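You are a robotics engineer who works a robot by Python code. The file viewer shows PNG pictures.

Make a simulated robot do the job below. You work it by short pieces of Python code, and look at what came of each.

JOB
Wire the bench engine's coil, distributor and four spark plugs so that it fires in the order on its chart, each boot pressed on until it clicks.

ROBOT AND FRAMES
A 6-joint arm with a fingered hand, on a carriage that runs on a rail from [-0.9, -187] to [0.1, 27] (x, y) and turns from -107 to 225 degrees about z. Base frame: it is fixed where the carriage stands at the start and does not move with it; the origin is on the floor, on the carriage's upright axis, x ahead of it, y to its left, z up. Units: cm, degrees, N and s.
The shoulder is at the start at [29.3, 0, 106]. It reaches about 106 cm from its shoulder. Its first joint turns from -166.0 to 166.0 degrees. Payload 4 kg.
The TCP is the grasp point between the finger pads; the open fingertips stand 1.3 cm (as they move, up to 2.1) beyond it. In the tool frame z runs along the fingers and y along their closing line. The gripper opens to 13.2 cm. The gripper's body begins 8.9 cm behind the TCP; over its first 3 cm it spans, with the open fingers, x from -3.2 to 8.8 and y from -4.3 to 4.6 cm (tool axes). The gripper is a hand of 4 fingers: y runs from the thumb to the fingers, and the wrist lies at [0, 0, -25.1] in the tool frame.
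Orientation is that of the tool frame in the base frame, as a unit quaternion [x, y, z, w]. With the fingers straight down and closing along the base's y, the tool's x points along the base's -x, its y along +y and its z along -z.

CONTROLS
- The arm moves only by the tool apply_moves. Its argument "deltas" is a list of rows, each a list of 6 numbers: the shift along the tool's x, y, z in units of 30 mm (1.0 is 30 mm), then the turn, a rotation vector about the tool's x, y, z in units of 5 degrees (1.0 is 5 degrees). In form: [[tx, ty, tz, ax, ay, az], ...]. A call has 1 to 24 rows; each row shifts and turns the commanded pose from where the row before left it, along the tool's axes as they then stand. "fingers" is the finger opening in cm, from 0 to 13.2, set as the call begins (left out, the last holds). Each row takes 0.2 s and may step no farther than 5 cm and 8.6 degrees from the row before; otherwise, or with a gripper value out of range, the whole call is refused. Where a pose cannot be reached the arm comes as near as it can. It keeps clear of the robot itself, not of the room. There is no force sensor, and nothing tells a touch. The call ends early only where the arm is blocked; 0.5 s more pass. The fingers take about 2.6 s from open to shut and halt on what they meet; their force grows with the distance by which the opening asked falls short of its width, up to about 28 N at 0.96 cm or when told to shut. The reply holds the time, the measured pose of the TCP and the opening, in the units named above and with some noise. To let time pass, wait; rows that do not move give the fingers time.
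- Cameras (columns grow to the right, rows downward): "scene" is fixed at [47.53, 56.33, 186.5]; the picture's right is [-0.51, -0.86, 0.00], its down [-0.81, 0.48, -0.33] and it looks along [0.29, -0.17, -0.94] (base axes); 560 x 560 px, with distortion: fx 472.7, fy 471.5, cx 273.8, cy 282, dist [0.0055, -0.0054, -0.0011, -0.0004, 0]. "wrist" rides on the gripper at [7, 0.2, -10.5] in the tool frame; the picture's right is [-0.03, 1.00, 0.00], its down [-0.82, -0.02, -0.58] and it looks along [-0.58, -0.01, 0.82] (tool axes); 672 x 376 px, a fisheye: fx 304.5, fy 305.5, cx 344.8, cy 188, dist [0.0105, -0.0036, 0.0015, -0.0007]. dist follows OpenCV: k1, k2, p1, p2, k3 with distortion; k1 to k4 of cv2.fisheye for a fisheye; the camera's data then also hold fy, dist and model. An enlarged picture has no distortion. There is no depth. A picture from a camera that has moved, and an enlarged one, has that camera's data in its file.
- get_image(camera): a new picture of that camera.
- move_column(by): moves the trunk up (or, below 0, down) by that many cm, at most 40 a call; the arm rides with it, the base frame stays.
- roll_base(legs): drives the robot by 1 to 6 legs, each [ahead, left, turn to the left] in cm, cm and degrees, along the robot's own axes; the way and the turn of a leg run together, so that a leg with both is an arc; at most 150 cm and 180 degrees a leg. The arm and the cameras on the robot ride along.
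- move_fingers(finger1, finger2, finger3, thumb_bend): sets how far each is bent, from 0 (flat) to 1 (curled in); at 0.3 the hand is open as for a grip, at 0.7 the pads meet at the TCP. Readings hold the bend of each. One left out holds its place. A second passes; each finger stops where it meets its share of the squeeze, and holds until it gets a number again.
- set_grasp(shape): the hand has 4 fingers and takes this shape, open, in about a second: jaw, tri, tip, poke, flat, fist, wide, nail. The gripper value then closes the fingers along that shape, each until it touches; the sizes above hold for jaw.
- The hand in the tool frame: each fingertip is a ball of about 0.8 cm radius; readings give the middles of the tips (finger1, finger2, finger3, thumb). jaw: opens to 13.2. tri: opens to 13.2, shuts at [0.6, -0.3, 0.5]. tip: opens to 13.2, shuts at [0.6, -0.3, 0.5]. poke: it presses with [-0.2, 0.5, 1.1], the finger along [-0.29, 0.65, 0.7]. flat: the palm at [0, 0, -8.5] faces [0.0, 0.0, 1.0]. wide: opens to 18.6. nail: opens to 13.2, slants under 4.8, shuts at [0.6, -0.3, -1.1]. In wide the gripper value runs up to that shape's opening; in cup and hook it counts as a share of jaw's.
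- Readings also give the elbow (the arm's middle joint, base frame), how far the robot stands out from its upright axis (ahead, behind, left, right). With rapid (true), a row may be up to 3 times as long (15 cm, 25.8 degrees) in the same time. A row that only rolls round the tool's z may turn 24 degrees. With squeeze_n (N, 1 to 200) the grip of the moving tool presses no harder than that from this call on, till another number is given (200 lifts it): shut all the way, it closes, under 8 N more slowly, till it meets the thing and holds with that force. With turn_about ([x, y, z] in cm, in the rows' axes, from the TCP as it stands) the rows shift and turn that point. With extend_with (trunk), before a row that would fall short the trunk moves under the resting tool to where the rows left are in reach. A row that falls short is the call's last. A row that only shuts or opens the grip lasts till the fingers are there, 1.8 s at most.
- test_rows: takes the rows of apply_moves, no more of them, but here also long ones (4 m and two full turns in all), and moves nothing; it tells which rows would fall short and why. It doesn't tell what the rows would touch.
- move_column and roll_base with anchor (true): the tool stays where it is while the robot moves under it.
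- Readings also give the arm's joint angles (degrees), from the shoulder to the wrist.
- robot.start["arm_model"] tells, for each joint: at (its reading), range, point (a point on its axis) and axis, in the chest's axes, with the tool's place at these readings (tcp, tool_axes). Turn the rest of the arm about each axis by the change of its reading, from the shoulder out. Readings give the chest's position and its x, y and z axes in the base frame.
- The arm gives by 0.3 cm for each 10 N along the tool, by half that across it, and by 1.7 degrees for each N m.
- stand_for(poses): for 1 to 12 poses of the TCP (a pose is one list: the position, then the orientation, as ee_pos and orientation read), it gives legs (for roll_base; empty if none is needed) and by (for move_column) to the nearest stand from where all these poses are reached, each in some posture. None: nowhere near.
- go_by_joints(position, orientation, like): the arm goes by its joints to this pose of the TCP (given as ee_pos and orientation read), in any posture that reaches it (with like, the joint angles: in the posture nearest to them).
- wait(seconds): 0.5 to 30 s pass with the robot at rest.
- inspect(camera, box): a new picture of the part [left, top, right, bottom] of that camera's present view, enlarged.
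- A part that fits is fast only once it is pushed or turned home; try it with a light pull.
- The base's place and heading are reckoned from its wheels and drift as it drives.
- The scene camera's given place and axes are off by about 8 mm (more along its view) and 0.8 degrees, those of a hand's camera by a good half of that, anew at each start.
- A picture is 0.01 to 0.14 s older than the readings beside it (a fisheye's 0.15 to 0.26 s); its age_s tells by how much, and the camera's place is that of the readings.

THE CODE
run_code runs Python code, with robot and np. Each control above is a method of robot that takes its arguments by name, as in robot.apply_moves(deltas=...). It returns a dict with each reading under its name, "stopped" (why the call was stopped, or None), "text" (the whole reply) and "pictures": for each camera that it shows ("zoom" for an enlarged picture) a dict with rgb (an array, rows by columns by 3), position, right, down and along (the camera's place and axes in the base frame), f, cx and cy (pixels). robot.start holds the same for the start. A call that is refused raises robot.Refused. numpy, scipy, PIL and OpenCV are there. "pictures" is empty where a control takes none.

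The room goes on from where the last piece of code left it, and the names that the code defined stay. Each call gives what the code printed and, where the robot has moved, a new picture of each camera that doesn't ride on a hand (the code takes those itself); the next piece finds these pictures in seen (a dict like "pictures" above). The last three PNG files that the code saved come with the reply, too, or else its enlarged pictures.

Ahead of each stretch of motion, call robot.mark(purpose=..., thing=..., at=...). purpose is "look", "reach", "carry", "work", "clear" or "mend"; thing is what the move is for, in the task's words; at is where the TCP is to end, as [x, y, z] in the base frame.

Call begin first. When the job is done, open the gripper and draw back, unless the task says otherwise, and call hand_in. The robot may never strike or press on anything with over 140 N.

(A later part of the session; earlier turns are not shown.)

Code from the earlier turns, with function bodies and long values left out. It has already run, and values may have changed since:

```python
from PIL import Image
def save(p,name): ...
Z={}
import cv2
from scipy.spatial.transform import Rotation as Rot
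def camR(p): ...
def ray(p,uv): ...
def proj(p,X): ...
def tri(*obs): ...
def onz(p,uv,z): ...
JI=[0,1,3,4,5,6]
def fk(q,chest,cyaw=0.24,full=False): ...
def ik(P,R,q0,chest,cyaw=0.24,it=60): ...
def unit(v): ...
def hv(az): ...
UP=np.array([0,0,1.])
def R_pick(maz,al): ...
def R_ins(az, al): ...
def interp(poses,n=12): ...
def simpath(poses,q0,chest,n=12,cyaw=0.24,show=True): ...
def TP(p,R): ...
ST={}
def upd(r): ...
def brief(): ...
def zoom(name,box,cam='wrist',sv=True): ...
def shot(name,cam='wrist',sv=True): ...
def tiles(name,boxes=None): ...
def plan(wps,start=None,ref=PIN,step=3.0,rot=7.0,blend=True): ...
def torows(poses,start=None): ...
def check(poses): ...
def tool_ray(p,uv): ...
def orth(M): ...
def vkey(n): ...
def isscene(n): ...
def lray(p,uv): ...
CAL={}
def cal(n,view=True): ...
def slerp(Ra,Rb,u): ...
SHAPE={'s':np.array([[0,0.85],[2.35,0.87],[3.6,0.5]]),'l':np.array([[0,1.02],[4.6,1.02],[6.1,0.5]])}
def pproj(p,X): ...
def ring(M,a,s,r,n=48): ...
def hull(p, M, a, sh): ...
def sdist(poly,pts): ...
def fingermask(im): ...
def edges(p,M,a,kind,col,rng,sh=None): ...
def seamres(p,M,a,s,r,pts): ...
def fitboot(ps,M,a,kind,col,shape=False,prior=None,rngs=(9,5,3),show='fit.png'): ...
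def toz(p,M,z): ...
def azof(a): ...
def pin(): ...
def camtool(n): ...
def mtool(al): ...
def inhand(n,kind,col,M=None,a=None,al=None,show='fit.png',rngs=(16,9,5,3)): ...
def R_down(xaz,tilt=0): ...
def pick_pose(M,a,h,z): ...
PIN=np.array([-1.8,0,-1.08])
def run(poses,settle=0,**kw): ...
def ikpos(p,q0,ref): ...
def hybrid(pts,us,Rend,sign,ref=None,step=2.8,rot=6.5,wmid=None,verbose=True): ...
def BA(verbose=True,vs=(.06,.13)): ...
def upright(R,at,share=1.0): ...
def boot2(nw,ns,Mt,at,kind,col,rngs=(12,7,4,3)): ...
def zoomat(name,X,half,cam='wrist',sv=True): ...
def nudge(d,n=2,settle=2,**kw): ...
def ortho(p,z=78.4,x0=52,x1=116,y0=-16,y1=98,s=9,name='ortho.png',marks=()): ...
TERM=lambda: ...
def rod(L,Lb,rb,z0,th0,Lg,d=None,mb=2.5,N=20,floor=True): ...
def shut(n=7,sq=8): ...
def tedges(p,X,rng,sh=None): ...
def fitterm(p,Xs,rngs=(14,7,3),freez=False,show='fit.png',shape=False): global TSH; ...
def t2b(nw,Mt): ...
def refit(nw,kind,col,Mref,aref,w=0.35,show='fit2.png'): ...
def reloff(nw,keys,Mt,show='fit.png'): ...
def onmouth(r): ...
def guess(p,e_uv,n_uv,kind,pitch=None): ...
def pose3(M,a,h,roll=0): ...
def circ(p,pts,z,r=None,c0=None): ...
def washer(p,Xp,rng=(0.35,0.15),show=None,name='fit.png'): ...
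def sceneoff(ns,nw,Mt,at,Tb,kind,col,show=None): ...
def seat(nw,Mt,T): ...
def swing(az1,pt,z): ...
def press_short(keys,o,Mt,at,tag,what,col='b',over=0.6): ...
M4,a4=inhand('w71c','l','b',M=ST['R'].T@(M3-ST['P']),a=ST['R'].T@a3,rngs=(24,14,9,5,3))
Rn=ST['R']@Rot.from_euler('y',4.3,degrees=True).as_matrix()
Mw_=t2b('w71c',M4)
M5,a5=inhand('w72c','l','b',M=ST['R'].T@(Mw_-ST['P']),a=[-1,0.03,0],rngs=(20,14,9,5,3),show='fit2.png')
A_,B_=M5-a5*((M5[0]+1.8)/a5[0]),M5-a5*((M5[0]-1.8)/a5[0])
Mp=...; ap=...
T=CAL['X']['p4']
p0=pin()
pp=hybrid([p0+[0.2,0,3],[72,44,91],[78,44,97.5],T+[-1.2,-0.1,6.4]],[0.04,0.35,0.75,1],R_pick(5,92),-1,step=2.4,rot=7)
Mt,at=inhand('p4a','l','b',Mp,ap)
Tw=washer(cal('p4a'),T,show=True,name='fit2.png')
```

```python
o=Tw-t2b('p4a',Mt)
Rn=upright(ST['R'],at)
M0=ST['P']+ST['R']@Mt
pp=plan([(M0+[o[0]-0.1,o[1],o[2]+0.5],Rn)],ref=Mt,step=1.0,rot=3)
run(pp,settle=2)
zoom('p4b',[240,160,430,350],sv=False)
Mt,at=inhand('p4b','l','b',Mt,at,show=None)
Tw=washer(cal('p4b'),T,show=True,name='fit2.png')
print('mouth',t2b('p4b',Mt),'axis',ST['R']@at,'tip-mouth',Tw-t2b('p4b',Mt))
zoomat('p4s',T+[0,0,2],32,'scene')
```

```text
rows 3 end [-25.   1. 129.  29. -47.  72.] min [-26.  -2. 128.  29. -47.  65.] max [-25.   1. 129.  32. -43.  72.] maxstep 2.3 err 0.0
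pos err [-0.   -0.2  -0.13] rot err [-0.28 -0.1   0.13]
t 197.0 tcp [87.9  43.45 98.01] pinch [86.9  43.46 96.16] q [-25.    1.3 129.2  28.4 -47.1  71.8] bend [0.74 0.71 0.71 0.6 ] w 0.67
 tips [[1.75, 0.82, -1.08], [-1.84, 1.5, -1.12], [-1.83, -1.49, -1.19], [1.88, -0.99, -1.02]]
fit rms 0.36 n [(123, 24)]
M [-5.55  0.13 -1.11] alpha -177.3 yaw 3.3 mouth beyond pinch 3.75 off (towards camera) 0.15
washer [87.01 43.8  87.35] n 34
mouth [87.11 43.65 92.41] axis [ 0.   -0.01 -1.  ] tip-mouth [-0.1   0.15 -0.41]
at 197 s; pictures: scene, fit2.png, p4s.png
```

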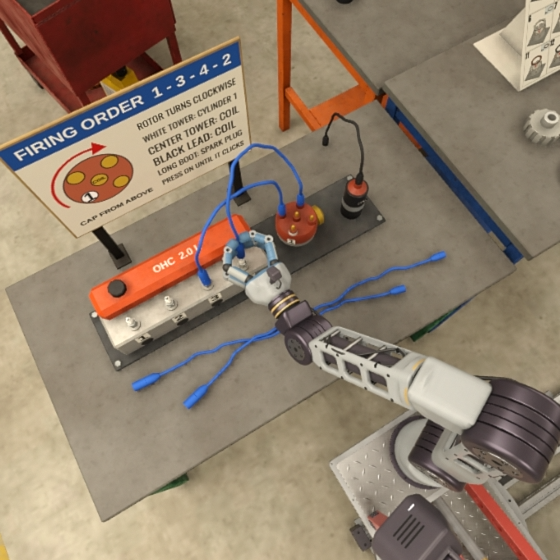

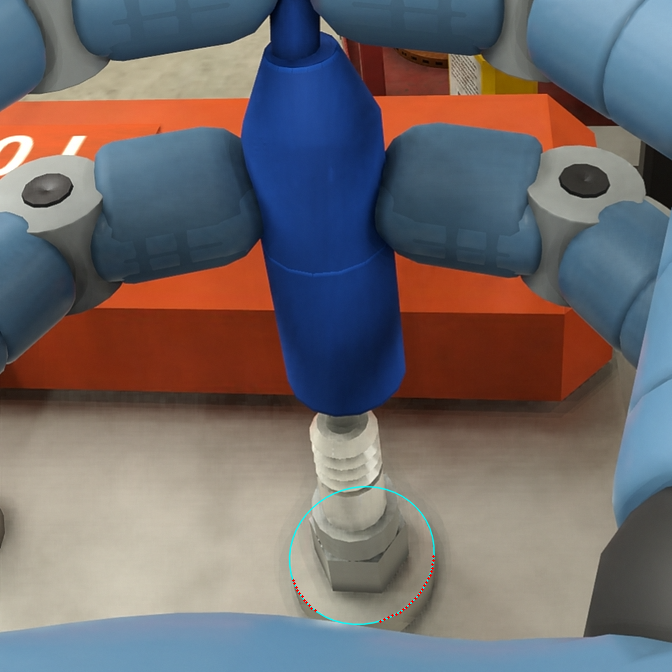

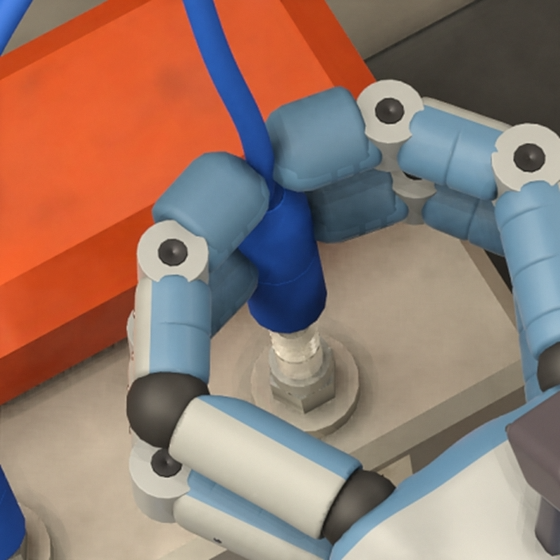

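```python
Ts=washer(cal('p4s'),T,show=None)
o2=sceneoff('p4s','p4b',Mt,at,Ts,'l','b',show='fit.png')
```

```text
washer [86.95 43.68 87.35] n 26
fit rms 0.29 n [(56, 0)]
scene: tip - mouth [-0.22  0.11 -0.41]
at 197 s; pictures: fit.png
```

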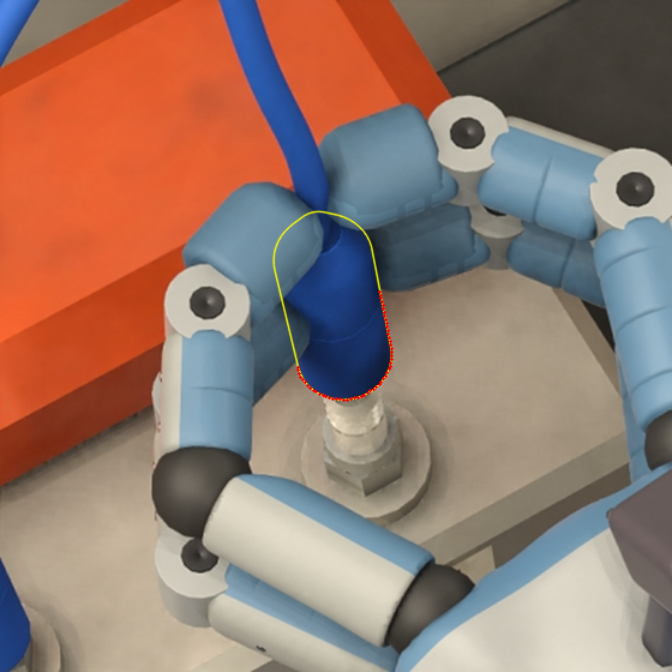

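```python
robot.mark(purpose='work',thing='press the long boot onto spark plug 4',at=list(map(float,ST['P']+[-0.15,0.15,-3.6])))
Rt=ST['R'].T
rows=[list(map(float,Rt@np.array(d)/3))+[0.,0.,0.] for d in ([-0.15,0.15,-0.2],[0,0,-0.4],[0,0,-0.5],[0,0,-0.6],[0,0,-0.6])]
upd(robot.apply_moves(deltas=rows+[[0.]*6]*2));brief()
zoom('p4c',[240,160,430,350],sv=False)
M1,a1=inhand('p4c','l','b',Mt,at)
print('shift',M1-Mt,'mouth',t2b('p4c',M1));seat('p4c',M1,T)
```

```text
t 198.8 tcp [87.73 43.67 96.  ] pinch [86.74 43.68 94.15] q [-25.4   3.1 131.1  27.3 -50.6  73.7] bend [0.74 0.71 0.72 0.6 ] w 0.67
 tips [[1.75, 0.82, -1.08], [-1.84, 1.5, -1.12], [-1.83, -1.49, -1.19], [1.88, -0.99, -1.02]]
fit rms 0.33 n [(121, 25)]
M [-5.5   0.18 -1.19] alpha -176.3 yaw 3.9 mouth beyond pinch 3.71 off (towards camera) 0.12
shift [ 0.05  0.06 -0.09] mouth [86.8  43.66 90.3 ]
washer [86.97 43.68 87.35] n 49
mouth height on the plug axis 90.11
at 199 s; pictures: scene, fit.png
```

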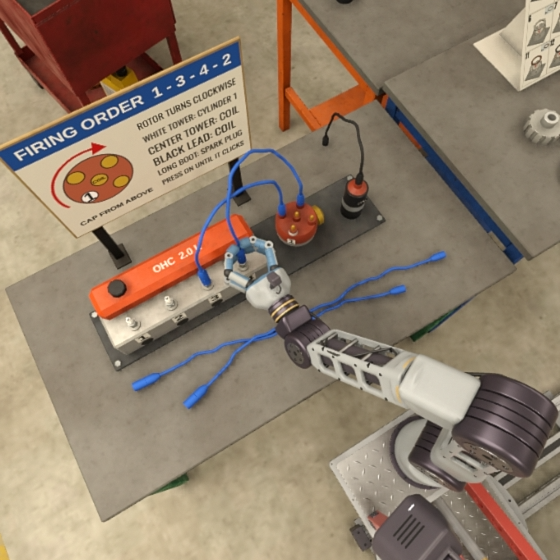

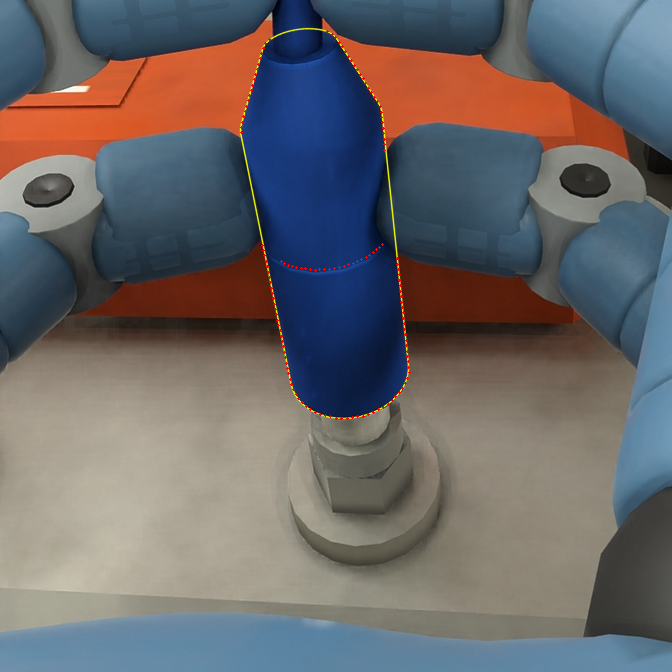

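```python
upd(robot.apply_moves(deltas=[[0]*6],fingers=0.0,squeeze_n=18))
nudge([0.05,0,-(90.2-88.95)-0.65],n=4,settle=2)
zoom('p4d',[240,160,430,350],sv=False)
M2,a2=inhand('p4d','l','b',M1,a1)
print('shift',M2-M1,'mouth',t2b('p4d',M2));seat('p4d',M2,T)
```

```text
moved [-0.08 -0.05 -1.25]
t 200.7 tcp [87.67 43.62 94.74] pinch [86.69 43.63 92.88] q [-25.4   4.6 132.1  26.3 -53.1  75.3] bend [0.75 0.72 0.72 0.6 ] w 0.63
 tips [[1.92, 0.73, -1.13], [-1.85, 1.37, -1.15], [-1.81, -1.43, -1.24], [1.9, -1.02, -1.08]]
fit rms 0.32 n [(115, 24)]
M [-5.41  0.14 -1.23] alpha -176.8 yaw 3.5 mouth beyond pinch 3.61 off (towards camera) 0.05
shift [ 0.1  -0.04 -0.03] mouth [86.73 43.73 89.22]
washer [86.95 43.77 87.35] n 50
mouth height on the plug axis 88.97
at 201 s; pictures: scene, fit.png
```

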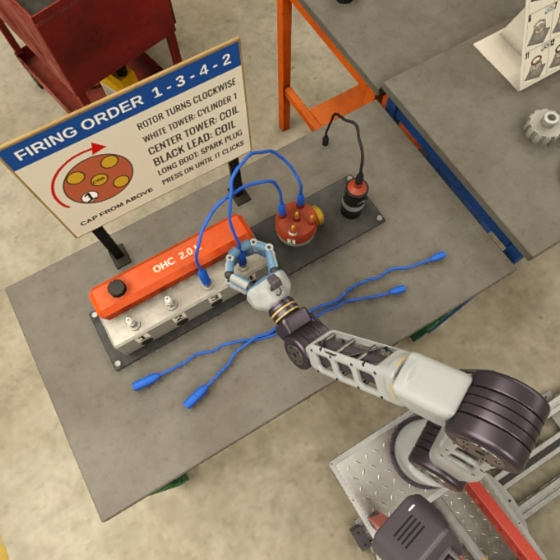

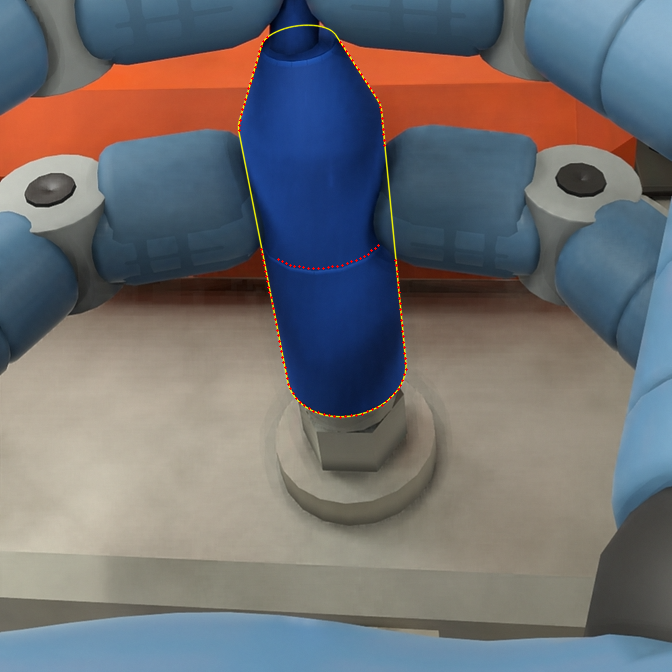

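```python
robot.mark(purpose='work',thing='light pull on the boot of spark plug 4',at=list(map(float,ST['P']+[0,0,0.6])))
nudge([0,0,1.3],n=4,fingers=0.0,squeeze_n=4)
zoom('p4e',[240,160,430,350],sv=False)
M3,a3=inhand('p4e','l','b',M2,a2)
print('shift',M3-M2,'mouth',t2b('p4e',M3));seat('p4e',M3,T)
shot('s','scene',sv=False)
zoomat('ks',np.array([106,7,84.]),60,'scene')
```

```text
moved [0.21 0.1  0.19]
t 202.1 tcp [87.88 43.72 94.93] pinch [86.88 43.73 93.08] q [-25.3   4.  131.8  26.6 -51.9  74.7] bend [0.74 0.71 0.71 0.59] w 0.73
 tips [[1.83, 0.83, -1.0], [-1.8, 1.53, -1.28], [-1.8, -1.52, -1.2], [1.92, -1.15, -1.03]]
fit rms 0.3 n [(125, 25)]
M [-5.59  0.17 -1.21] alpha -176.9 yaw 3.6 mouth beyond pinch 3.79 off (towards camera) 0.07
shift [-0.18  0.03  0.01] mouth [86.81 43.72 89.31]
washer [87.1  43.77 87.35] n 50
mouth height on the plug axis 88.99
at 202 s; pictures: scene, fit.png, ks.png
```

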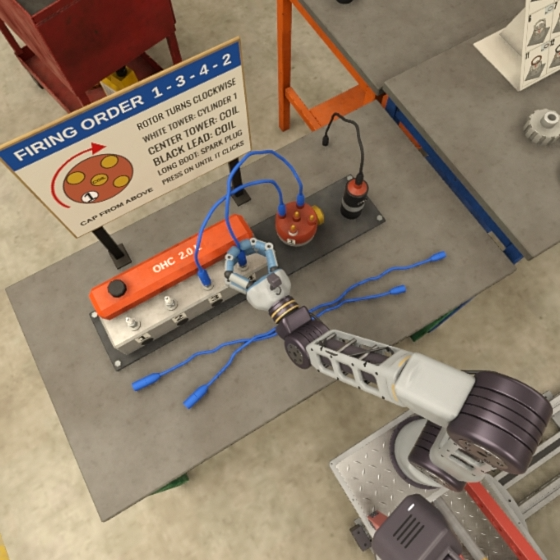

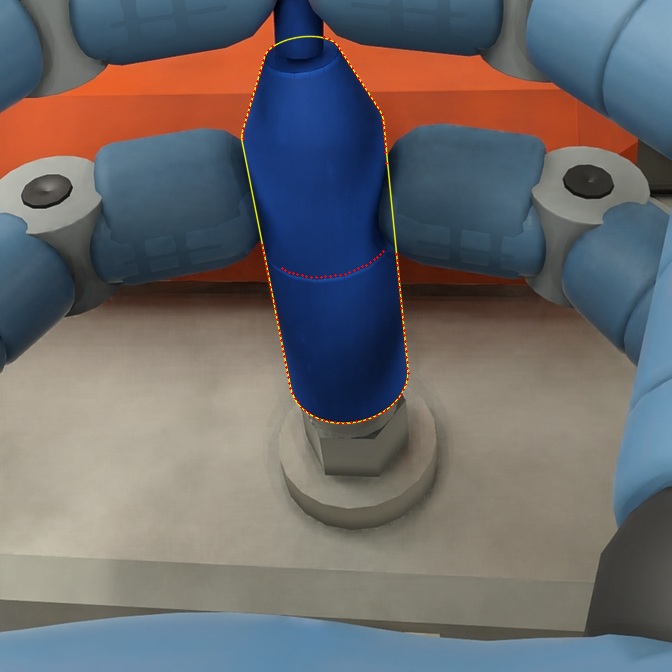

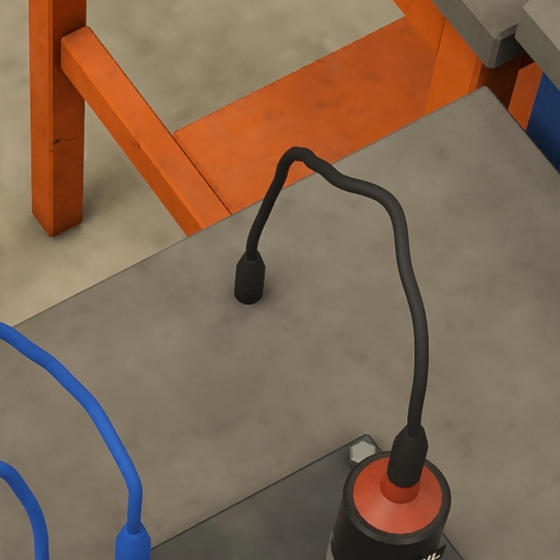

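```python
zoomat('ks',np.array([110,5.8,80.]),22,'scene')
p=cal('ks');print(SHAPE['s'])
Mk,ak=fitboot([p],np.array([110,5.8,78.1]),unit([0.05,0,-1]),'s','k',prior=onmouth(0.8),rngs=(20,12,7,4))
print(Mk,ak)
print(ST['chest position'],ST.get('elbow'))
p0=pin()
g=np.array([110,5.8,80.6])
Rk=R_pick(20,78)
wps=[(p0+[-4,-0.3,0.8],R_pick(5,90)),([78.5,42,98],R_pick(5,80)),([78.5,26,100],R_pick(2,72)),([80,8,96],R_pick(8,74)),([86,-2,90],R_pick(16,78)),(g-Rk[:,2]*13,Rk)]
pp=plan(wps,ref=PIN,step=3.6,rot=7);print(check(pp))
q=ST['joint angles'].copy()
for P,R in pp:
    q,e=ik(P,R,q,ST['chest position']);print((P+R@PIN).round(1),(P-25.1*R[:,2]).round(1),q[JI].round(0))
```

```text
[[0.   0.83]
 [2.4  0.83]
 [3.53 0.5 ]]
fit rms 1.39 n [(123, 18)]
[109.62   6.22  78.07] [ 0.02 -0.04 -1.  ]
[30.27 26.01 75.92] None
rows 21 end [ 35.  30.  99. -77. -56. 141.] min [-28. -20.  99. -83. -59.  41.] max [ 45.  30. 134.  56.  -3. 167.] maxstep 88.9 err 0.001
True
[83.7 43.4 94. ] [59.7 41.3 95.8] [-27.  -2. 134.  31. -47.  69.]
[80.9 42.8 95.7] [57.2 40.7 99.4] [-28.  -8. 134.  40. -39.  59.]
[79.1 41.3 97.6] [ 55.7  39.4 103.2] [-27. -14. 133.  51. -29.  46.]
[78.5 38.5 98.4] [ 55.4  36.8 105.1] [-23. -17. 132.  56. -23.  41.]
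[78.5 35.1 98.9] [ 55.6  33.6 106.2] [-17. -19. 132.  54. -16.  41.]
[78.5 31.7 99.3] [ 55.8  30.5 107.3] [-10. -20. 131.  48.  -9.  44.]
[78.5 28.3 99.7] [ 56.1  27.3 108.4] [ -3. -20. 130.   9.  -3.  81.]
[78.6 24.9 99.6] [ 56.3  23.9 108.6] [  5. -20. 129. -80.  -7. 167.]
[78.9 21.6 99. ] [ 56.5  20.2 108. ] [ 13. -19. 129. -82. -15. 166.]
[79.1 18.2 98.3] [ 56.8  16.4 107.1] [ 20. -16. 129. -81. -24. 163.]
[79.4 14.9 97.5] [ 57.1  12.6 106.2] [ 27. -13. 128. -82. -31. 160.]
[79.7 11.5 96.8] [ 57.3   8.8 105.3] [ 33. -10. 126. -83. -38. 158.]
[80.3  8.3 95.9] [ 57.9   5.1 104.2] [ 37.  -6. 124. -83. -44. 155.]
[81.5  5.5 94.5] [ 59.1   1.6 102.5] [ 41.  -1. 122. -83. -49. 152.]
[83.1  2.9 92.9] [ 60.7  -1.9 100.5] [ 43.   5. 118. -82. -53. 149.]
[84.6  0.3 91.4] [62.3 -5.4 98.5] [ 45.  11. 114. -83. -57. 146.]
[86.6 -1.3 89.8] [64.4 -7.6 96.6] [ 45.  16. 111. -82. -59. 145.]
[89.3 -1.1 88.2] [67.2 -7.9 94.9] [ 43.  19. 108. -81. -59. 143.]
[92.2 -0.2 86.5] [70.2 -7.4 93.3] [ 40.  23. 106. -79. -58. 142.]
[95.1  0.6 84.9] [73.3 -6.9 91.7] [ 38.  26. 103. -78. -57. 141.]
[98.1  1.5 83.3] [76.3 -6.5 90.1] [ 35.  30.  99. -77. -56. 141.]
at 202 s; pictures: ks.png, fit.png
```

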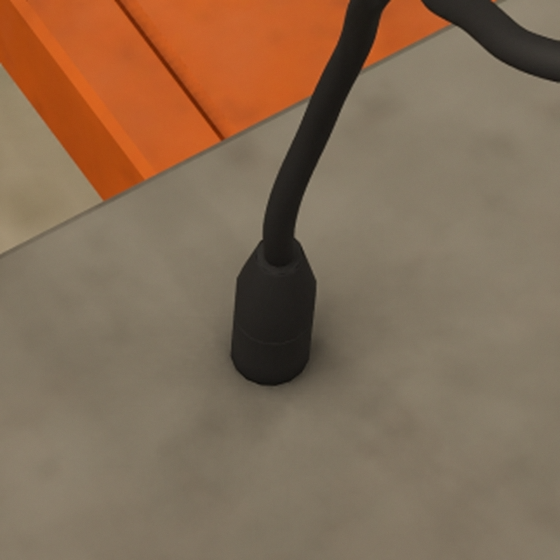

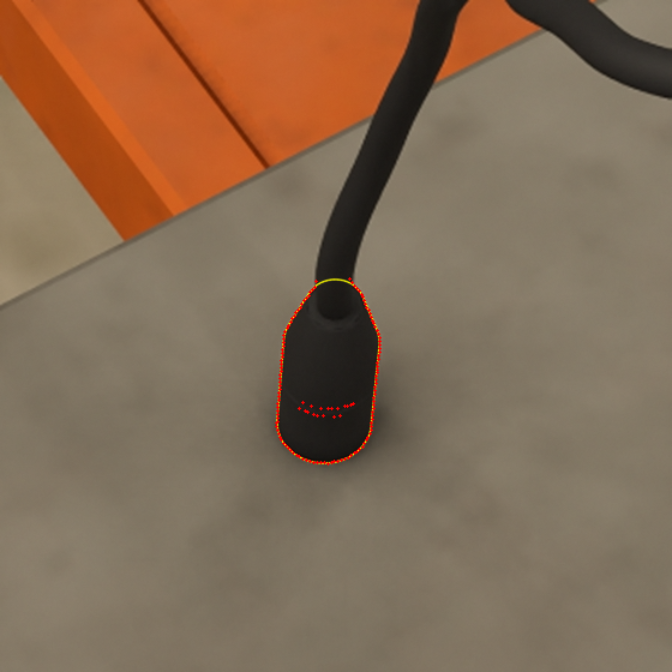

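```python
def show(pp,k=1):
    q=ST['joint angles'].copy()
    for i,(P,R) in enumerate(pp):
        q,e=ik(P,R,q,ST['chest position'])
        if i%k==0 or i==len(pp)-1:print((P+R@PIN).round(1),(P-25.1*R[:,2]).round(1),q[JI].round(0))
g=np.array([109.62,6.22,80.55]);Rk=R_pick(20,79)
wps=[(p0+[-4,-0.3,0.8],R_pick(5,92)),([79.5,41,97],R_pick(2,92)),([79.5,26,99],R_pick(0,93)),([80,9,96],R_pick(4,86)),([86,-1.5,89.5],R_pick(15,80)),(g-Rk[:,2]*13,Rk)]
pp=plan(wps,ref=PIN,step=3.6,rot=7);print(check(pp));show(pp)
```

```text
rows 20 end [ 35.  30. 101. -75. -57. 138.] min [-28. -16. 101. -78. -60.  63.] max [ 45.  30. 141.  35. -38. 140.] maxstep 14.2 err 0.001
True
[83.7 43.3 94. ] [59.7 41.3 94.9] [-27.  -1. 135.  30. -51.  70.]
[81.1 42.1 95.5] [57.1 40.6 96.5] [-28.  -6. 137.  34. -49.  65.]
[79.7 39.7 97. ] [55.7 38.9 97.9] [-27. -10. 139.  35. -47.  63.]
[79.5 36.5 97.6] [55.4 35.9 98.4] [-21. -12. 140.  30. -44.  67.]
[79.5 33.1 98.1] [55.4 32.7 98.8] [-15. -14. 141.  21. -41.  73.]
[79.5 29.6 98.5] [55.4 29.4 99.2] [ -8. -16. 141.  12. -39.  81.]
[79.5 26.2 98.7] [55.4 26.1 99.4] [  0. -16. 141.  -0. -38.  90.]
[79.6 22.8 98.4] [55.5 22.5 99.5] [  8. -16. 141. -14. -38. 102.]
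[79.7 19.4 97.8] [55.7 18.8 99.5] [ 16. -14. 140. -28. -39. 113.]
[79.8 16.  97.2] [55.8 15.  99.5] [ 24. -12. 138. -40. -42. 122.]
[79.9 12.6 96.6] [56.  11.3 99.5] [ 30. -10. 136. -50. -45. 128.]
[80.3  9.4 95.8] [56.5  7.5 99.3] [ 35.  -6. 133. -58. -49. 133.]
[81.4  6.5 94.5] [57.8  3.8 98.5] [ 39.  -1. 129. -64. -52. 135.]
[82.9  3.9 92.8] [59.6  0.  97.5] [ 42.   5. 124. -69. -56. 137.]
[84.4  1.2 91.2] [61.5 -3.7 96.5] [ 44.  10. 119. -74. -58. 139.]
[86.3 -0.6 89.6] [63.6 -6.5 95.4] [ 45.  15. 114. -77. -60. 140.]
[88.8 -0.7 87.9] [66.5 -7.2 94. ] [ 43.  19. 111. -78. -60. 140.]
[91.8  0.2 86.3] [69.6 -6.8 92.4] [ 40.  22. 108. -76. -59. 139.]
[94.7  1.  84.7] [72.7 -6.5 90.9] [ 38.  26. 104. -75. -58. 139.]
[97.6  1.9 83. ] [75.8 -6.1 89.4] [ 35.  30. 101. -75. -57. 138.]
at 202 s; pictures: none, as the robot has not moved
```

```python
robot.mark(purpose='clear',thing='let go of the boot on spark plug 4',at=list(map(float,ST['P']+[-6,-1,3])))
upd(robot.apply_moves(deltas=[[0.]*6]*3,fingers=2.9,squeeze_n=8));brief()
p0=pin();Rk=R_pick(23,79)
wps=[(p0+[-4,-0.3,0.8],R_pick(5,92)),([79.5,41,97],R_pick(2,92)),([79.5,26,99],R_pick(0,93)),([80,9,96],R_pick(4,86)),([86,-2.3,89.5],R_pick(17,80)),(g-Rk[:,2]*7,Rk)]
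pp=plan(wps,ref=PIN,step=3.4,rot=7)
robot.mark(purpose='reach',thing="the black lead's free boot",at=list(map(float,pp[-1][0])))
run(pp,settle=2)
shot('kw');zoomat('kz',np.array([109.62,6.22,81.5]),70)
```

```text
t 203.7 tcp [87.8  43.64 95.25] pinch [86.8  43.65 93.4 ] q [-25.3   3.9 131.5  26.7 -51.6  74.6] bend [0.66 0.66 0.66 0.51] w 2.83
 tips [[1.79, 2.31, -1.12], [-1.76, 2.15, -0.99], [-1.82, -2.28, -1.13], [1.89, -2.25, -1.07]]
rows 23 end [ 32.  36.  91. -76. -55. 142.] min [-28. -16.  91. -80. -62.  63.] max [ 46.  36. 141.  35. -38. 142.] maxstep 13.9 err 0.001
pos err [ 0.12  0.17 -0.23] rot err [ 0.   -0.07 -0.14]
t 210.3 tcp [104.71   4.25  83.22] pinch [103.42   3.7   81.66] q [ 31.5  36.1  91.3 -76.1 -55.  141.7] bend [0.66 0.66 0.66 0.51] w 2.83
 tips [[1.79, 2.31, -1.12], [-1.76, 2.15, -0.99], [-1.82, -2.28, -1.13], [1.89, -2.25, -1.07]]
at 210 s; pictures: scene, kw.png, kz.png
```

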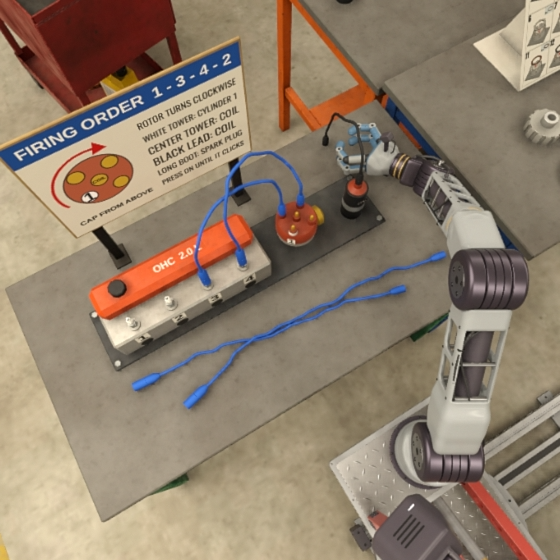

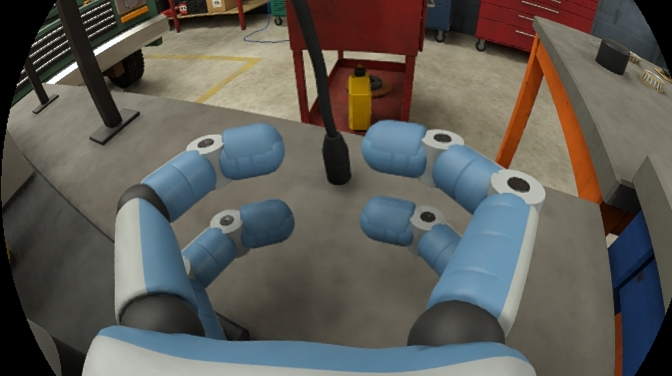

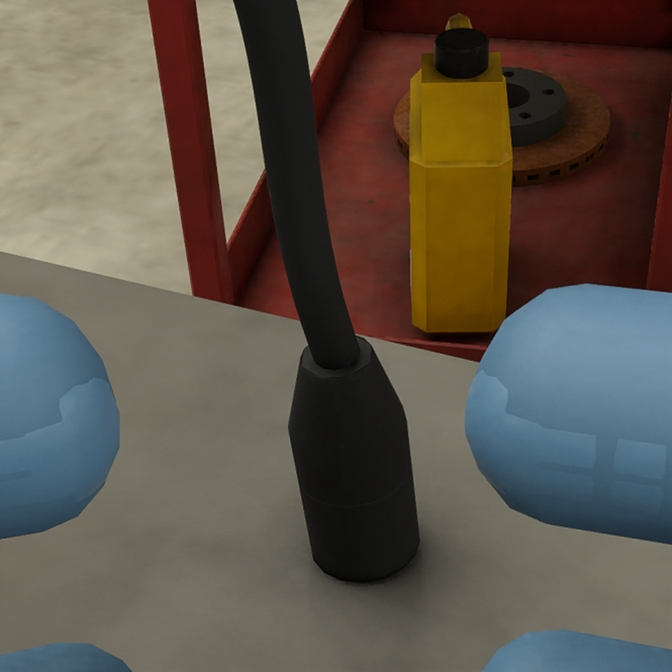

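```python
zoomat('ks',np.array([109.6,6.2,82.]),22,'scene')
M1,a1=fitboot([cal('kz')],Mk,ak,'s','k',prior=onmouth(0.8),rngs=(30,16,9,5,3),show='fit2.png');print(M1,a1)
M2,a2=fitboot([cal('kz'),cal('ks')],M1,a1,'s','k',rngs=(12,7,4,3),show='fit.png');print(M2,a2)
```

```text
fit rms 1.17 n [(149, 22)]
[109.63   6.01  77.98] [ 0.01 -0.08 -1.  ]
fit rms 1.21 n [(152, 21), (119, 12)]
[109.75   6.08  77.87] [ 0.02 -0.07 -1.  ]
at 210 s; pictures: ks.png, fit2.png, fit.png
```

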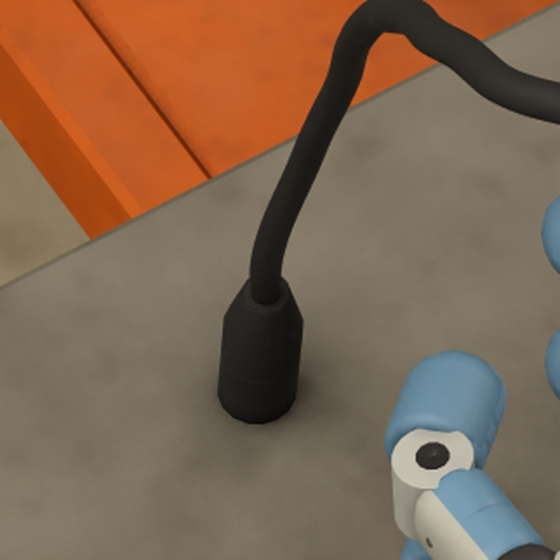

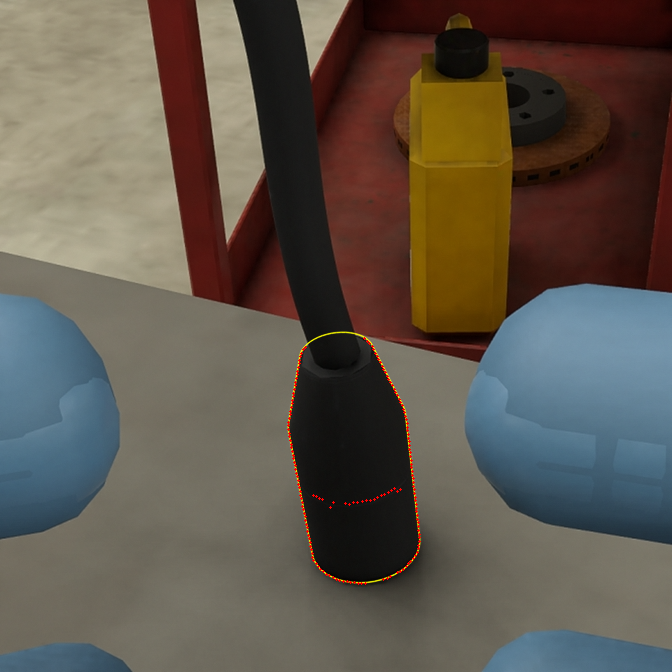

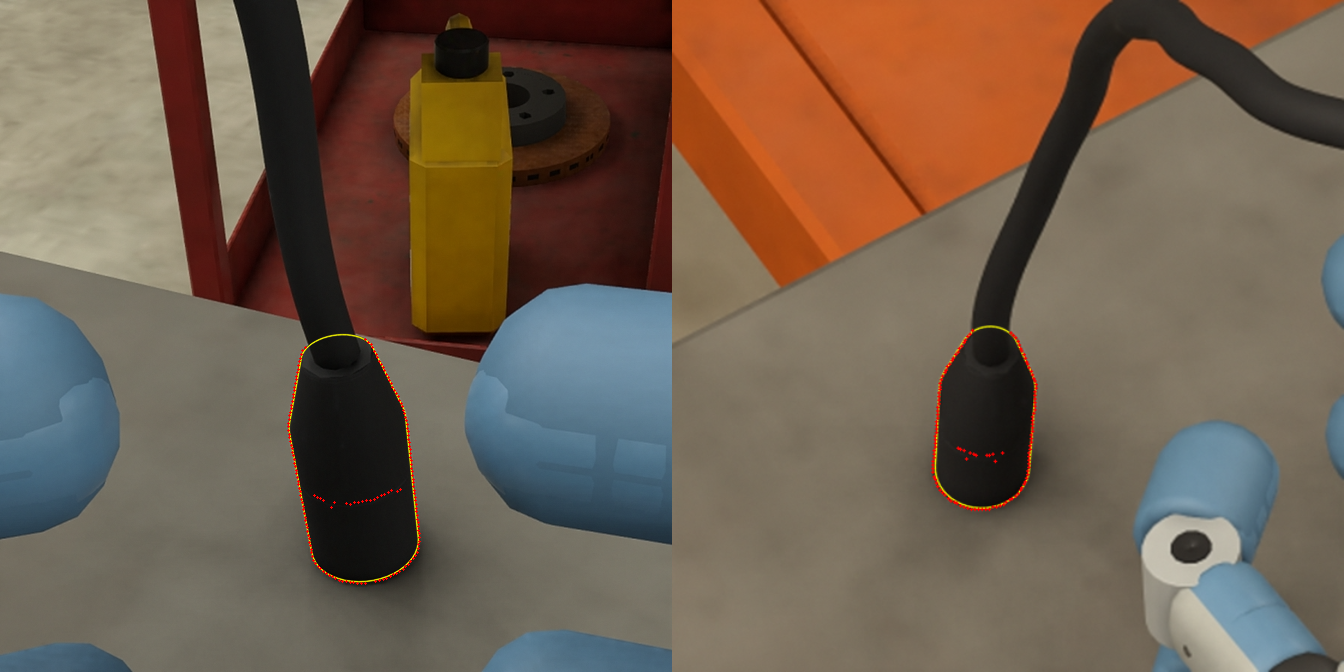

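```python
pw,ps=cal('kz'),cal('ks')
cs=np.array([(266,298),(267,262),(280,225),(297,182),(317,137),(337,95),(347,60),(360,25)],float)
t=np.linspace(0,len(cs)-1,200);cd=np.stack([np.interp(t,np.arange(len(cs)),cs[:,k]) for k in range(2)],1)
for uv in [(335,358),(320,300),(305,240),(297,170),(288,100),(275,30)]:
    best=min((tri((pw,uv),(ps,c)) for c in cd),key=lambda r:r[1].sum());print(uv,best[0].round(2),best[1].round(2))
for pit in (79,82,84):
    R=R_pick(23,pit);g=np.array([109.64,6.23,80.5]);P=g-R@PIN
    print(pit,'B',(g+3.6*R[:,0]).round(2),'wrist',(P-25.1*R[:,2]).round(1),'body low',(P+R@[-3.5,0,-9])[2].round(1),(P+R@[-3.5,0,-1])[2].round(1))
```

```text
(335, 358) [109.61   6.32  81.41] [0. 0.]
(320, 300) [109.52   6.44  82.35] [0. 0.]
(305, 240) [109.37   6.51  83.32] [0. 0.]
(297, 170) [109.22   6.47  84.36] [0. 0.]
(288, 100) [109.05   6.44  85.3 ] [0.01 0.01]
(275, 30) [108.87   6.44  86.17] [0.01 0.01]
79 B [110.27   6.5   84.03] wrist [88.3 -2.8 86.9] body low 80.3 78.8
82 B [110.1    6.43  84.06] wrist [88.  -3.  85.6] body low 79.9 78.8
84 B [109.99   6.38  84.08] wrist [87.8 -3.  84.8] body low 79.6 78.8
at 210 s; pictures: none, as the robot has not moved
```

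```python
W=ST['P']-25.1*ST['R'][:,2];print(W)
zoomat('wr',W+ST['R'][:,2]*6,50,'scene',sv=False)
p=cal('wr');o=p['rgb'].copy()
for r_,c_ in ((4,(0,255,0)),(5,(255,255,0)),(6,(255,0,0))):
    d=unit(W-p['position']);u=unit(np.cross(d,UP));v=np.cross(d,u)
    pts=np.array([W+r_*(np.cos(t)*u+np.sin(t)*v) for t in np.linspace(0,2*np.pi,60)])
    cv2.polylines(o,[np.round(pproj(p,pts)).astype(np.int32)],True,c_,1,cv2.LINE_AA)
Image.fromarray(np.hstack([o,p['rgb']])).save('fit.png')
```

```text
[82.   -5.32 87.98]
at 210 s; pictures: fit.png
```

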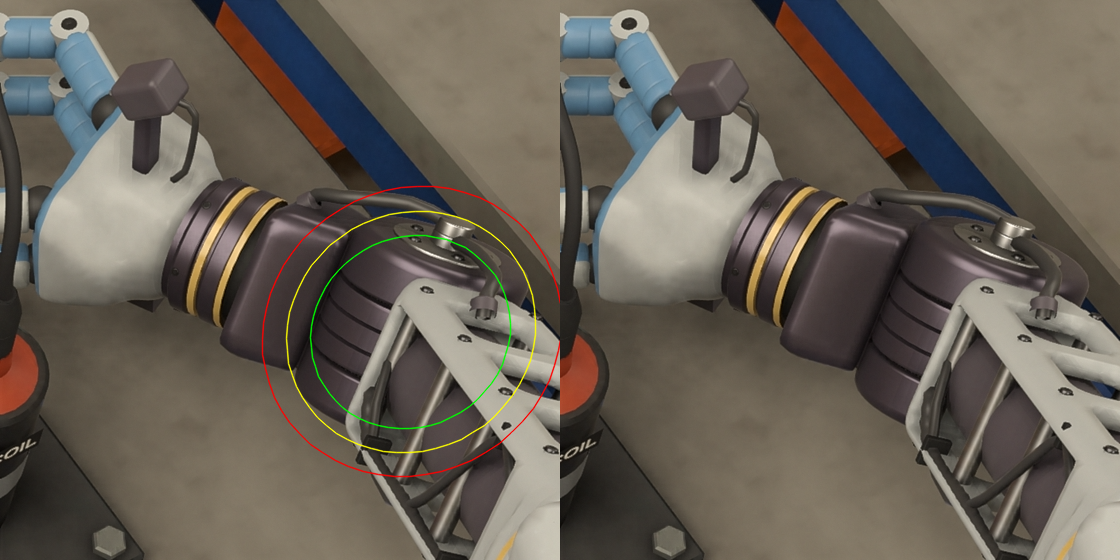

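```python
Rk=R_pick(23,83)@Rot.from_euler('z',0,degrees=True).as_matrix()
left=np.array([-np.sin(np.radians(23)),np.cos(np.radians(23)),0])
Rk=Rot.from_rotvec(Rk[:,2]*np.radians(-4)).as_matrix()@Rk
print(Rk[:,0],Rk[:,0]@left)
g=np.array([109.64,6.23,80.5])-0.3*hv(23)
pp=plan([(g-Rk[:,2]*2.0+[0,0,0.1],Rk),(g,Rk)],ref=PIN,step=1.6,rot=3)
run(pp,settle=2)
zoom('kz',[250,100,420,330],sv=False)
M1,a1=fitboot([cal('kz')],M2,a2,'s','k',prior=onmouth(0.8),rngs=(20,12,7,4,3),show='fit.png');print(M1,a1)
print('in tool: mouth',ST['R'].T@(M1-ST['P']),'at 2.45',ST['R'].T@(M1-2.45*a1-ST['P']),'cable',ST['R'].T@(np.array([109.27,6.48,84.05])-ST['P']))
zoomat('ks',np.array([109,6.2,82.]),25,'scene')
```

```text
[0.08 0.11 0.99] 0.0697564737441253
rows 5 end [ 27.  43.  84. -70. -54. 135.] min [ 27.  36.  84. -76. -55. 135.] max [ 32.  43.  91. -70. -54. 142.] maxstep 2.4 err 0.0
pos err [-0.14  0.06  0.11] rot err [-0.12  0.43  0.31]
t 211.7 tcp [110.36   6.79  82.26] pinch [109.21   6.16  80.62] q [ 27.1  42.4  83.9 -70.4 -54.  136. ] bend [0.66 0.66 0.66 0.51] w 2.83
 tips [[1.79, 2.31, -1.12], [-1.76, 2.15, -0.99], [-1.82, -2.28, -1.13], [1.89, -2.25, -1.07]]
fit rms 1.55 n [(148, 17)]
[109.6    5.94  77.94] [ 0.04 -0.06 -1.  ]
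in tool: mouth [-4.44  0.18 -0.47] at 2.45 [-2.01  0.17 -0.81] cable [ 1.64 -0.03 -1.35]
at 212 s; pictures: scene, fit.png, ks.png
```

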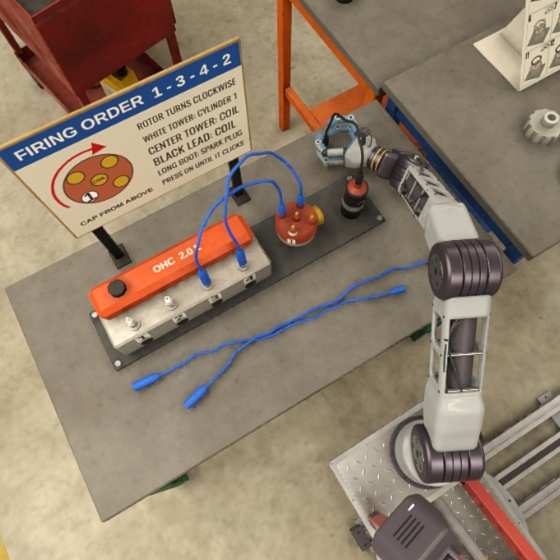

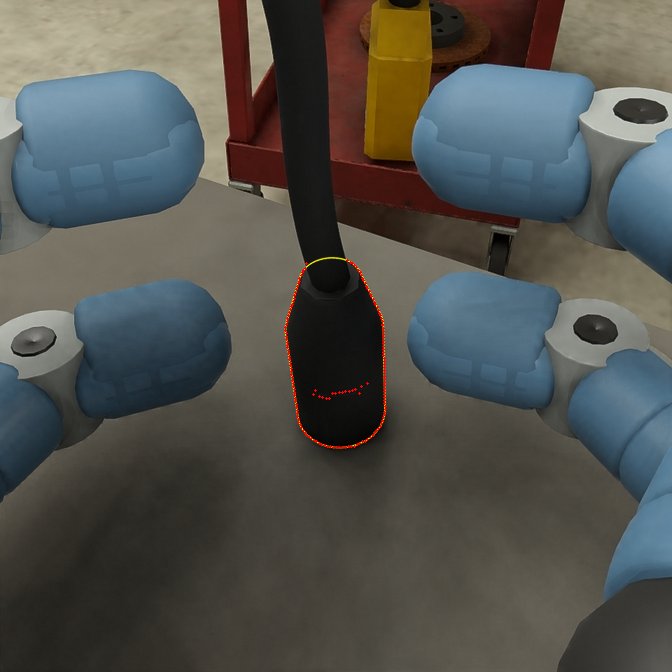

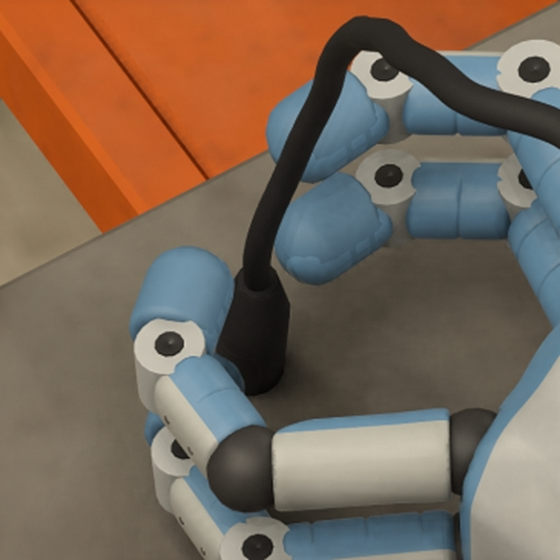

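```python
nudge([0.03,-0.08,-0.3],n=1,settle=1)
shut(6)
zoom('kh',[250,160,420,330],sv=False)
Mt,at=inhand('kh','s','k',ST['R'].T@(M1-ST['P']),ST['R'].T@a1)
zoom('kz',[250,100,420,330])
```

```text
moved [-0.07 -0.19 -0.34]
t 212.2 tcp [110.29   6.6   81.92] pinch [109.14   5.98  80.28] q [ 27.2  42.6  84.1 -70.1 -54.2 135.7] bend [0.66 0.66 0.66 0.51] w 2.83
 tips [[1.79, 2.31, -1.12], [-1.76, 2.15, -0.99], [-1.82, -2.28, -1.13], [1.89, -2.25, -1.07]]
t 214.9 tcp [110.29   6.61  81.92] pinch [109.14   5.98  80.28] q [ 27.2  42.6  84.1 -70.2 -54.1 135.7] bend [0.74 0.76 0.76 0.6 ] w 0.21
 tips [[1.83, 0.85, -0.97], [-1.82, 0.65, -1.4], [-1.85, -0.71, -1.41], [1.97, -1.03, -1.06]]
fit rms 0.45 n [(10, 0)]
M [-5.17  0.29 -0.13] alpha -143.6 yaw 8.3 mouth beyond pinch 2.17 off (towards camera) 2.77
at 215 s; pictures: scene, fit.png, kz.png
```

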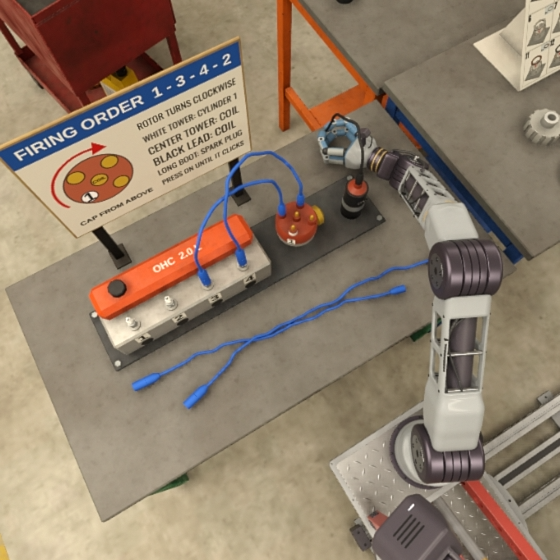

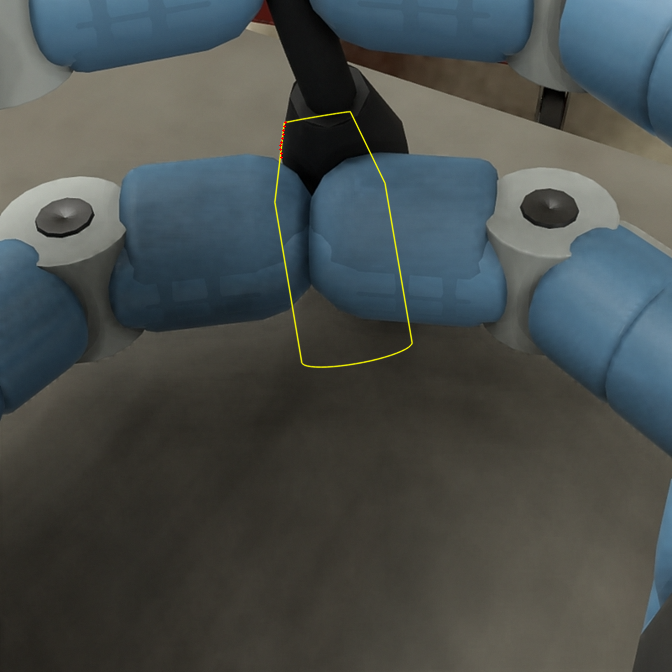

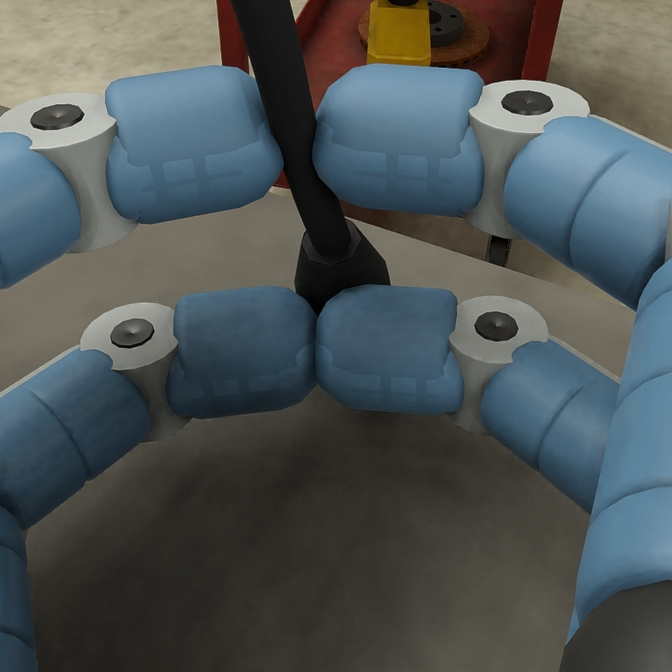

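```python
zoom('nb',[340,60,560,280],'scene')
ps=cal(shot('s','scene',sv=False)) if shot('s','scene',sv=False) is not None else cal('s')
ortho(ps,z=78.4,x0=45,x1=118,y0=-30,y1=40,s=10,marks=TERM())
shot('kw2')
```

```text
Traceback (most recent call last):
  File "code125", line 3, in <module>
    ortho(ps,z=78.4,x0=45,x1=118,y0=-30,y1=40,s=10,marks=TERM())
    ~~~~~^^^^^^^^^^^^^^^^^^^^^^^^^^^^^^^^^^^^^^^^^^^^^^^^^^^^^^^
  File "code62", line 11, in ortho
    c_=int((y1-y)*s);im[::3,c_]=255;cv2.putText(im,str(y),(c_+2,im.shape[0]-4),0,0.45,(255,255,0),1)
                     ~~^^^^^^^^
IndexError: index 700 is out of bounds for axis 1 with size 700
at 215 s; pictures: nb.png
```

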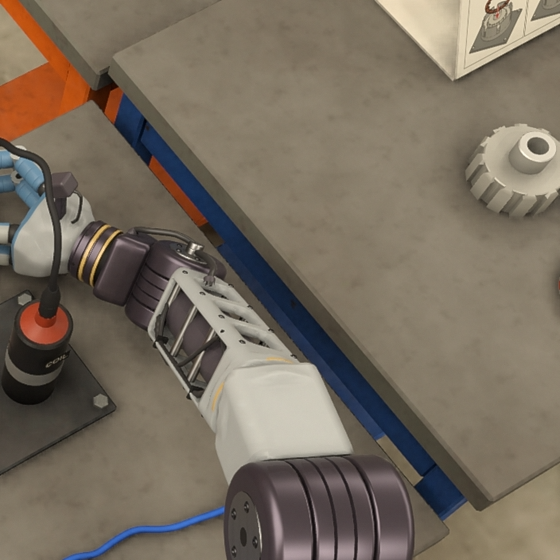

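```python
pn=cal('nb')
for z in (86,90,94):print(z,onz(pn,(113,55),z).round(1),onz(pn,(484,497),z).round(1))
print('table right edge',onz(pn,(92,103),78.03).round(1),onz(pn,(448,530),78.03).round(1))
pk=cal('kw')
for uv in [(655,200),(640,190),(672,222)]:
    o,d=ray(pk,uv);print(uv,[ (o+d*(y-o[1])/d[1]).round(1) for y in (-14,-16,-18)])
print([k for k in Z.keys()][-40:])
Image.fromarray(cv2.resize(Z['kw']['rgb'][:,400:],None,fx=2,fy=2)).save('fit.png')
```

```text
86 [113.2 -13.8  86. ] [ 55.6 -13.4  86. ]
90 [110.6 -11.   90. ] [ 55.3 -10.6  90. ]
94 [108.   -8.2  94. ] [55.  -7.8 94. ]
table right edge [114.2 -13.5  78. ] [ 55.3 -13.7  78. ]
(655, 200) [array([109.7, -14. ,  83.4]), array([111.7, -16. ,  82.1]), array([113.7, -18. ,  80.8])]
(640, 190) [array([111.4, -14. ,  82.6]), array([113.7, -16. ,  81.1]), array([115.9, -18. ,  79.7])]
(672, 222) [array([107.4, -14. ,  84.1]), array([109.1, -16. ,  82.8]), array([110.7, -18. ,  81.6])]
['w58c', 'w59c', 's59', 'w60a', 's60', 'w61c', 'w61t', 's61', 'w62c', 'w63c', 'w64c', 'w65c', 's65', 'w66c', 's66', 's66b', 's67', 'w67', 'w68', 'w68c', 'w69c', 'w70c', 's70', 'w71c', 'w72c', 'w73c', 'p4a', 'w', 'p4b', 'p4s', 'p4c', 'p4d', 'p4e', 's', 'ks', 'kw', 'kz', 'wr', 'kh', 'nb']
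at 215 s; pictures: fit.png
```

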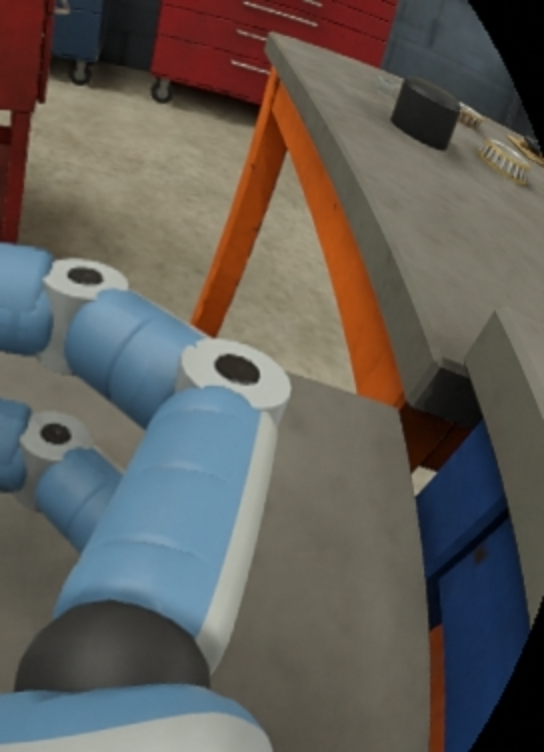

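```python
print(tri((pk,(400+496/2,311/2)),(pn,(113,55))))
p0=pin();R0=ST['R']
wps=[(p0+[-0.5,-0.2,3.0],R0),([103,0.5,86],R_pick(12,82)),([95,-3.5,87],R_pick(0,82)),([86,-5,86],R_pick(-4,82)),([77.5,-5.5,82.5],R_pick(-4,82))]
pp=plan(wps,ref=PIN,step=2.4,rot=5);print(check(pp));show(pp,2)
```

```text
(array([114.85, -15.61,  83.41]), array([0.06, 0.06]))
rows 17 end [ 52.  13. 132. -57. -60. 119.] min [ 27.  13.  84. -71. -60. 119.] max [ 52.  43. 132. -52. -46. 139.] maxstep 3.7 err 0.0
True
[108.6   5.7  82.4] [86.9 -3.4 87.2] [ 28.  41.  84. -71. -54. 138.]
[106.    3.4  84.5] [83.6 -3.9 89.5] [ 30.  36.  89. -69. -51. 138.]
[102.8   0.5  85.9] [79.8 -4.3 91. ] [ 32.  31.  95. -65. -49. 137.]
[98.9 -1.6 86.5] [75.4 -3.9 91.6] [ 34.  26. 103. -59. -47. 133.]
[94.8 -3.4 86.9] [71.2 -3.5 92. ] [ 36.  22. 109. -54. -46. 128.]
[90.3 -4.3 86.5] [66.8 -3.4 91.6] [ 39.  18. 116. -53. -48. 125.]
[85.9 -5.  85.8] [62.4 -3.4 90.9] [ 43.  15. 122. -53. -51. 123.]
[81.7 -5.3 84.2] [58.2 -3.6 89.4] [ 47.  14. 127. -54. -56. 121.]
[77.5 -5.5 82.5] [54.  -3.9 87.6] [ 52.  13. 132. -57. -60. 119.]
at 215 s; pictures: none, as the robot has not moved
```

```python
wps=[(p0+[-0.5,-0.2,2.6],R0),([103,0.5,85],R_pick(12,82)),([95,-4,85.5],R_pick(0,82)),([86,-6,85],R_pick(-4,82)),([77.0,-7,82.3],R_pick(-4,81))]
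pp=plan(wps,ref=PIN,step=2.2,rot=5)
robot.mark(purpose='mend',thing="black lead's free end to the near side of the coil for a new grip",at=list(map(float,pp[-1][0])))
run(pp,settle=2)
shot('kw');zoom('kz',[250,100,420,330]);zoomat('ks',np.array([82,0,88.]),70,'scene')
```

```text
rows 18 end [ 54.  14. 131. -60. -60. 121.] min [ 27.  14.  84. -71. -60. 121.] max [ 54.  43. 131. -52. -47. 138.] maxstep 3.4 err 0.0
pos err [-0.04  0.06  0.04] rot err [-0.11 -0.47 -0.3 ]
t 219.3 tcp [78.31 -7.03 83.95] pinch [76.98 -6.93 82.33] q [ 53.2  13.8 131.3 -58.7 -60.2 119.5] bend [0.74 0.76 0.76 0.6 ] w 0.08
 tips [[1.81, 0.86, -0.9], [-1.84, 0.64, -1.23], [-1.81, -0.66, -1.35], [1.87, -1.04, -0.95]]
at 219 s; pictures: scene, kw.png, kz.png, ks.png
```

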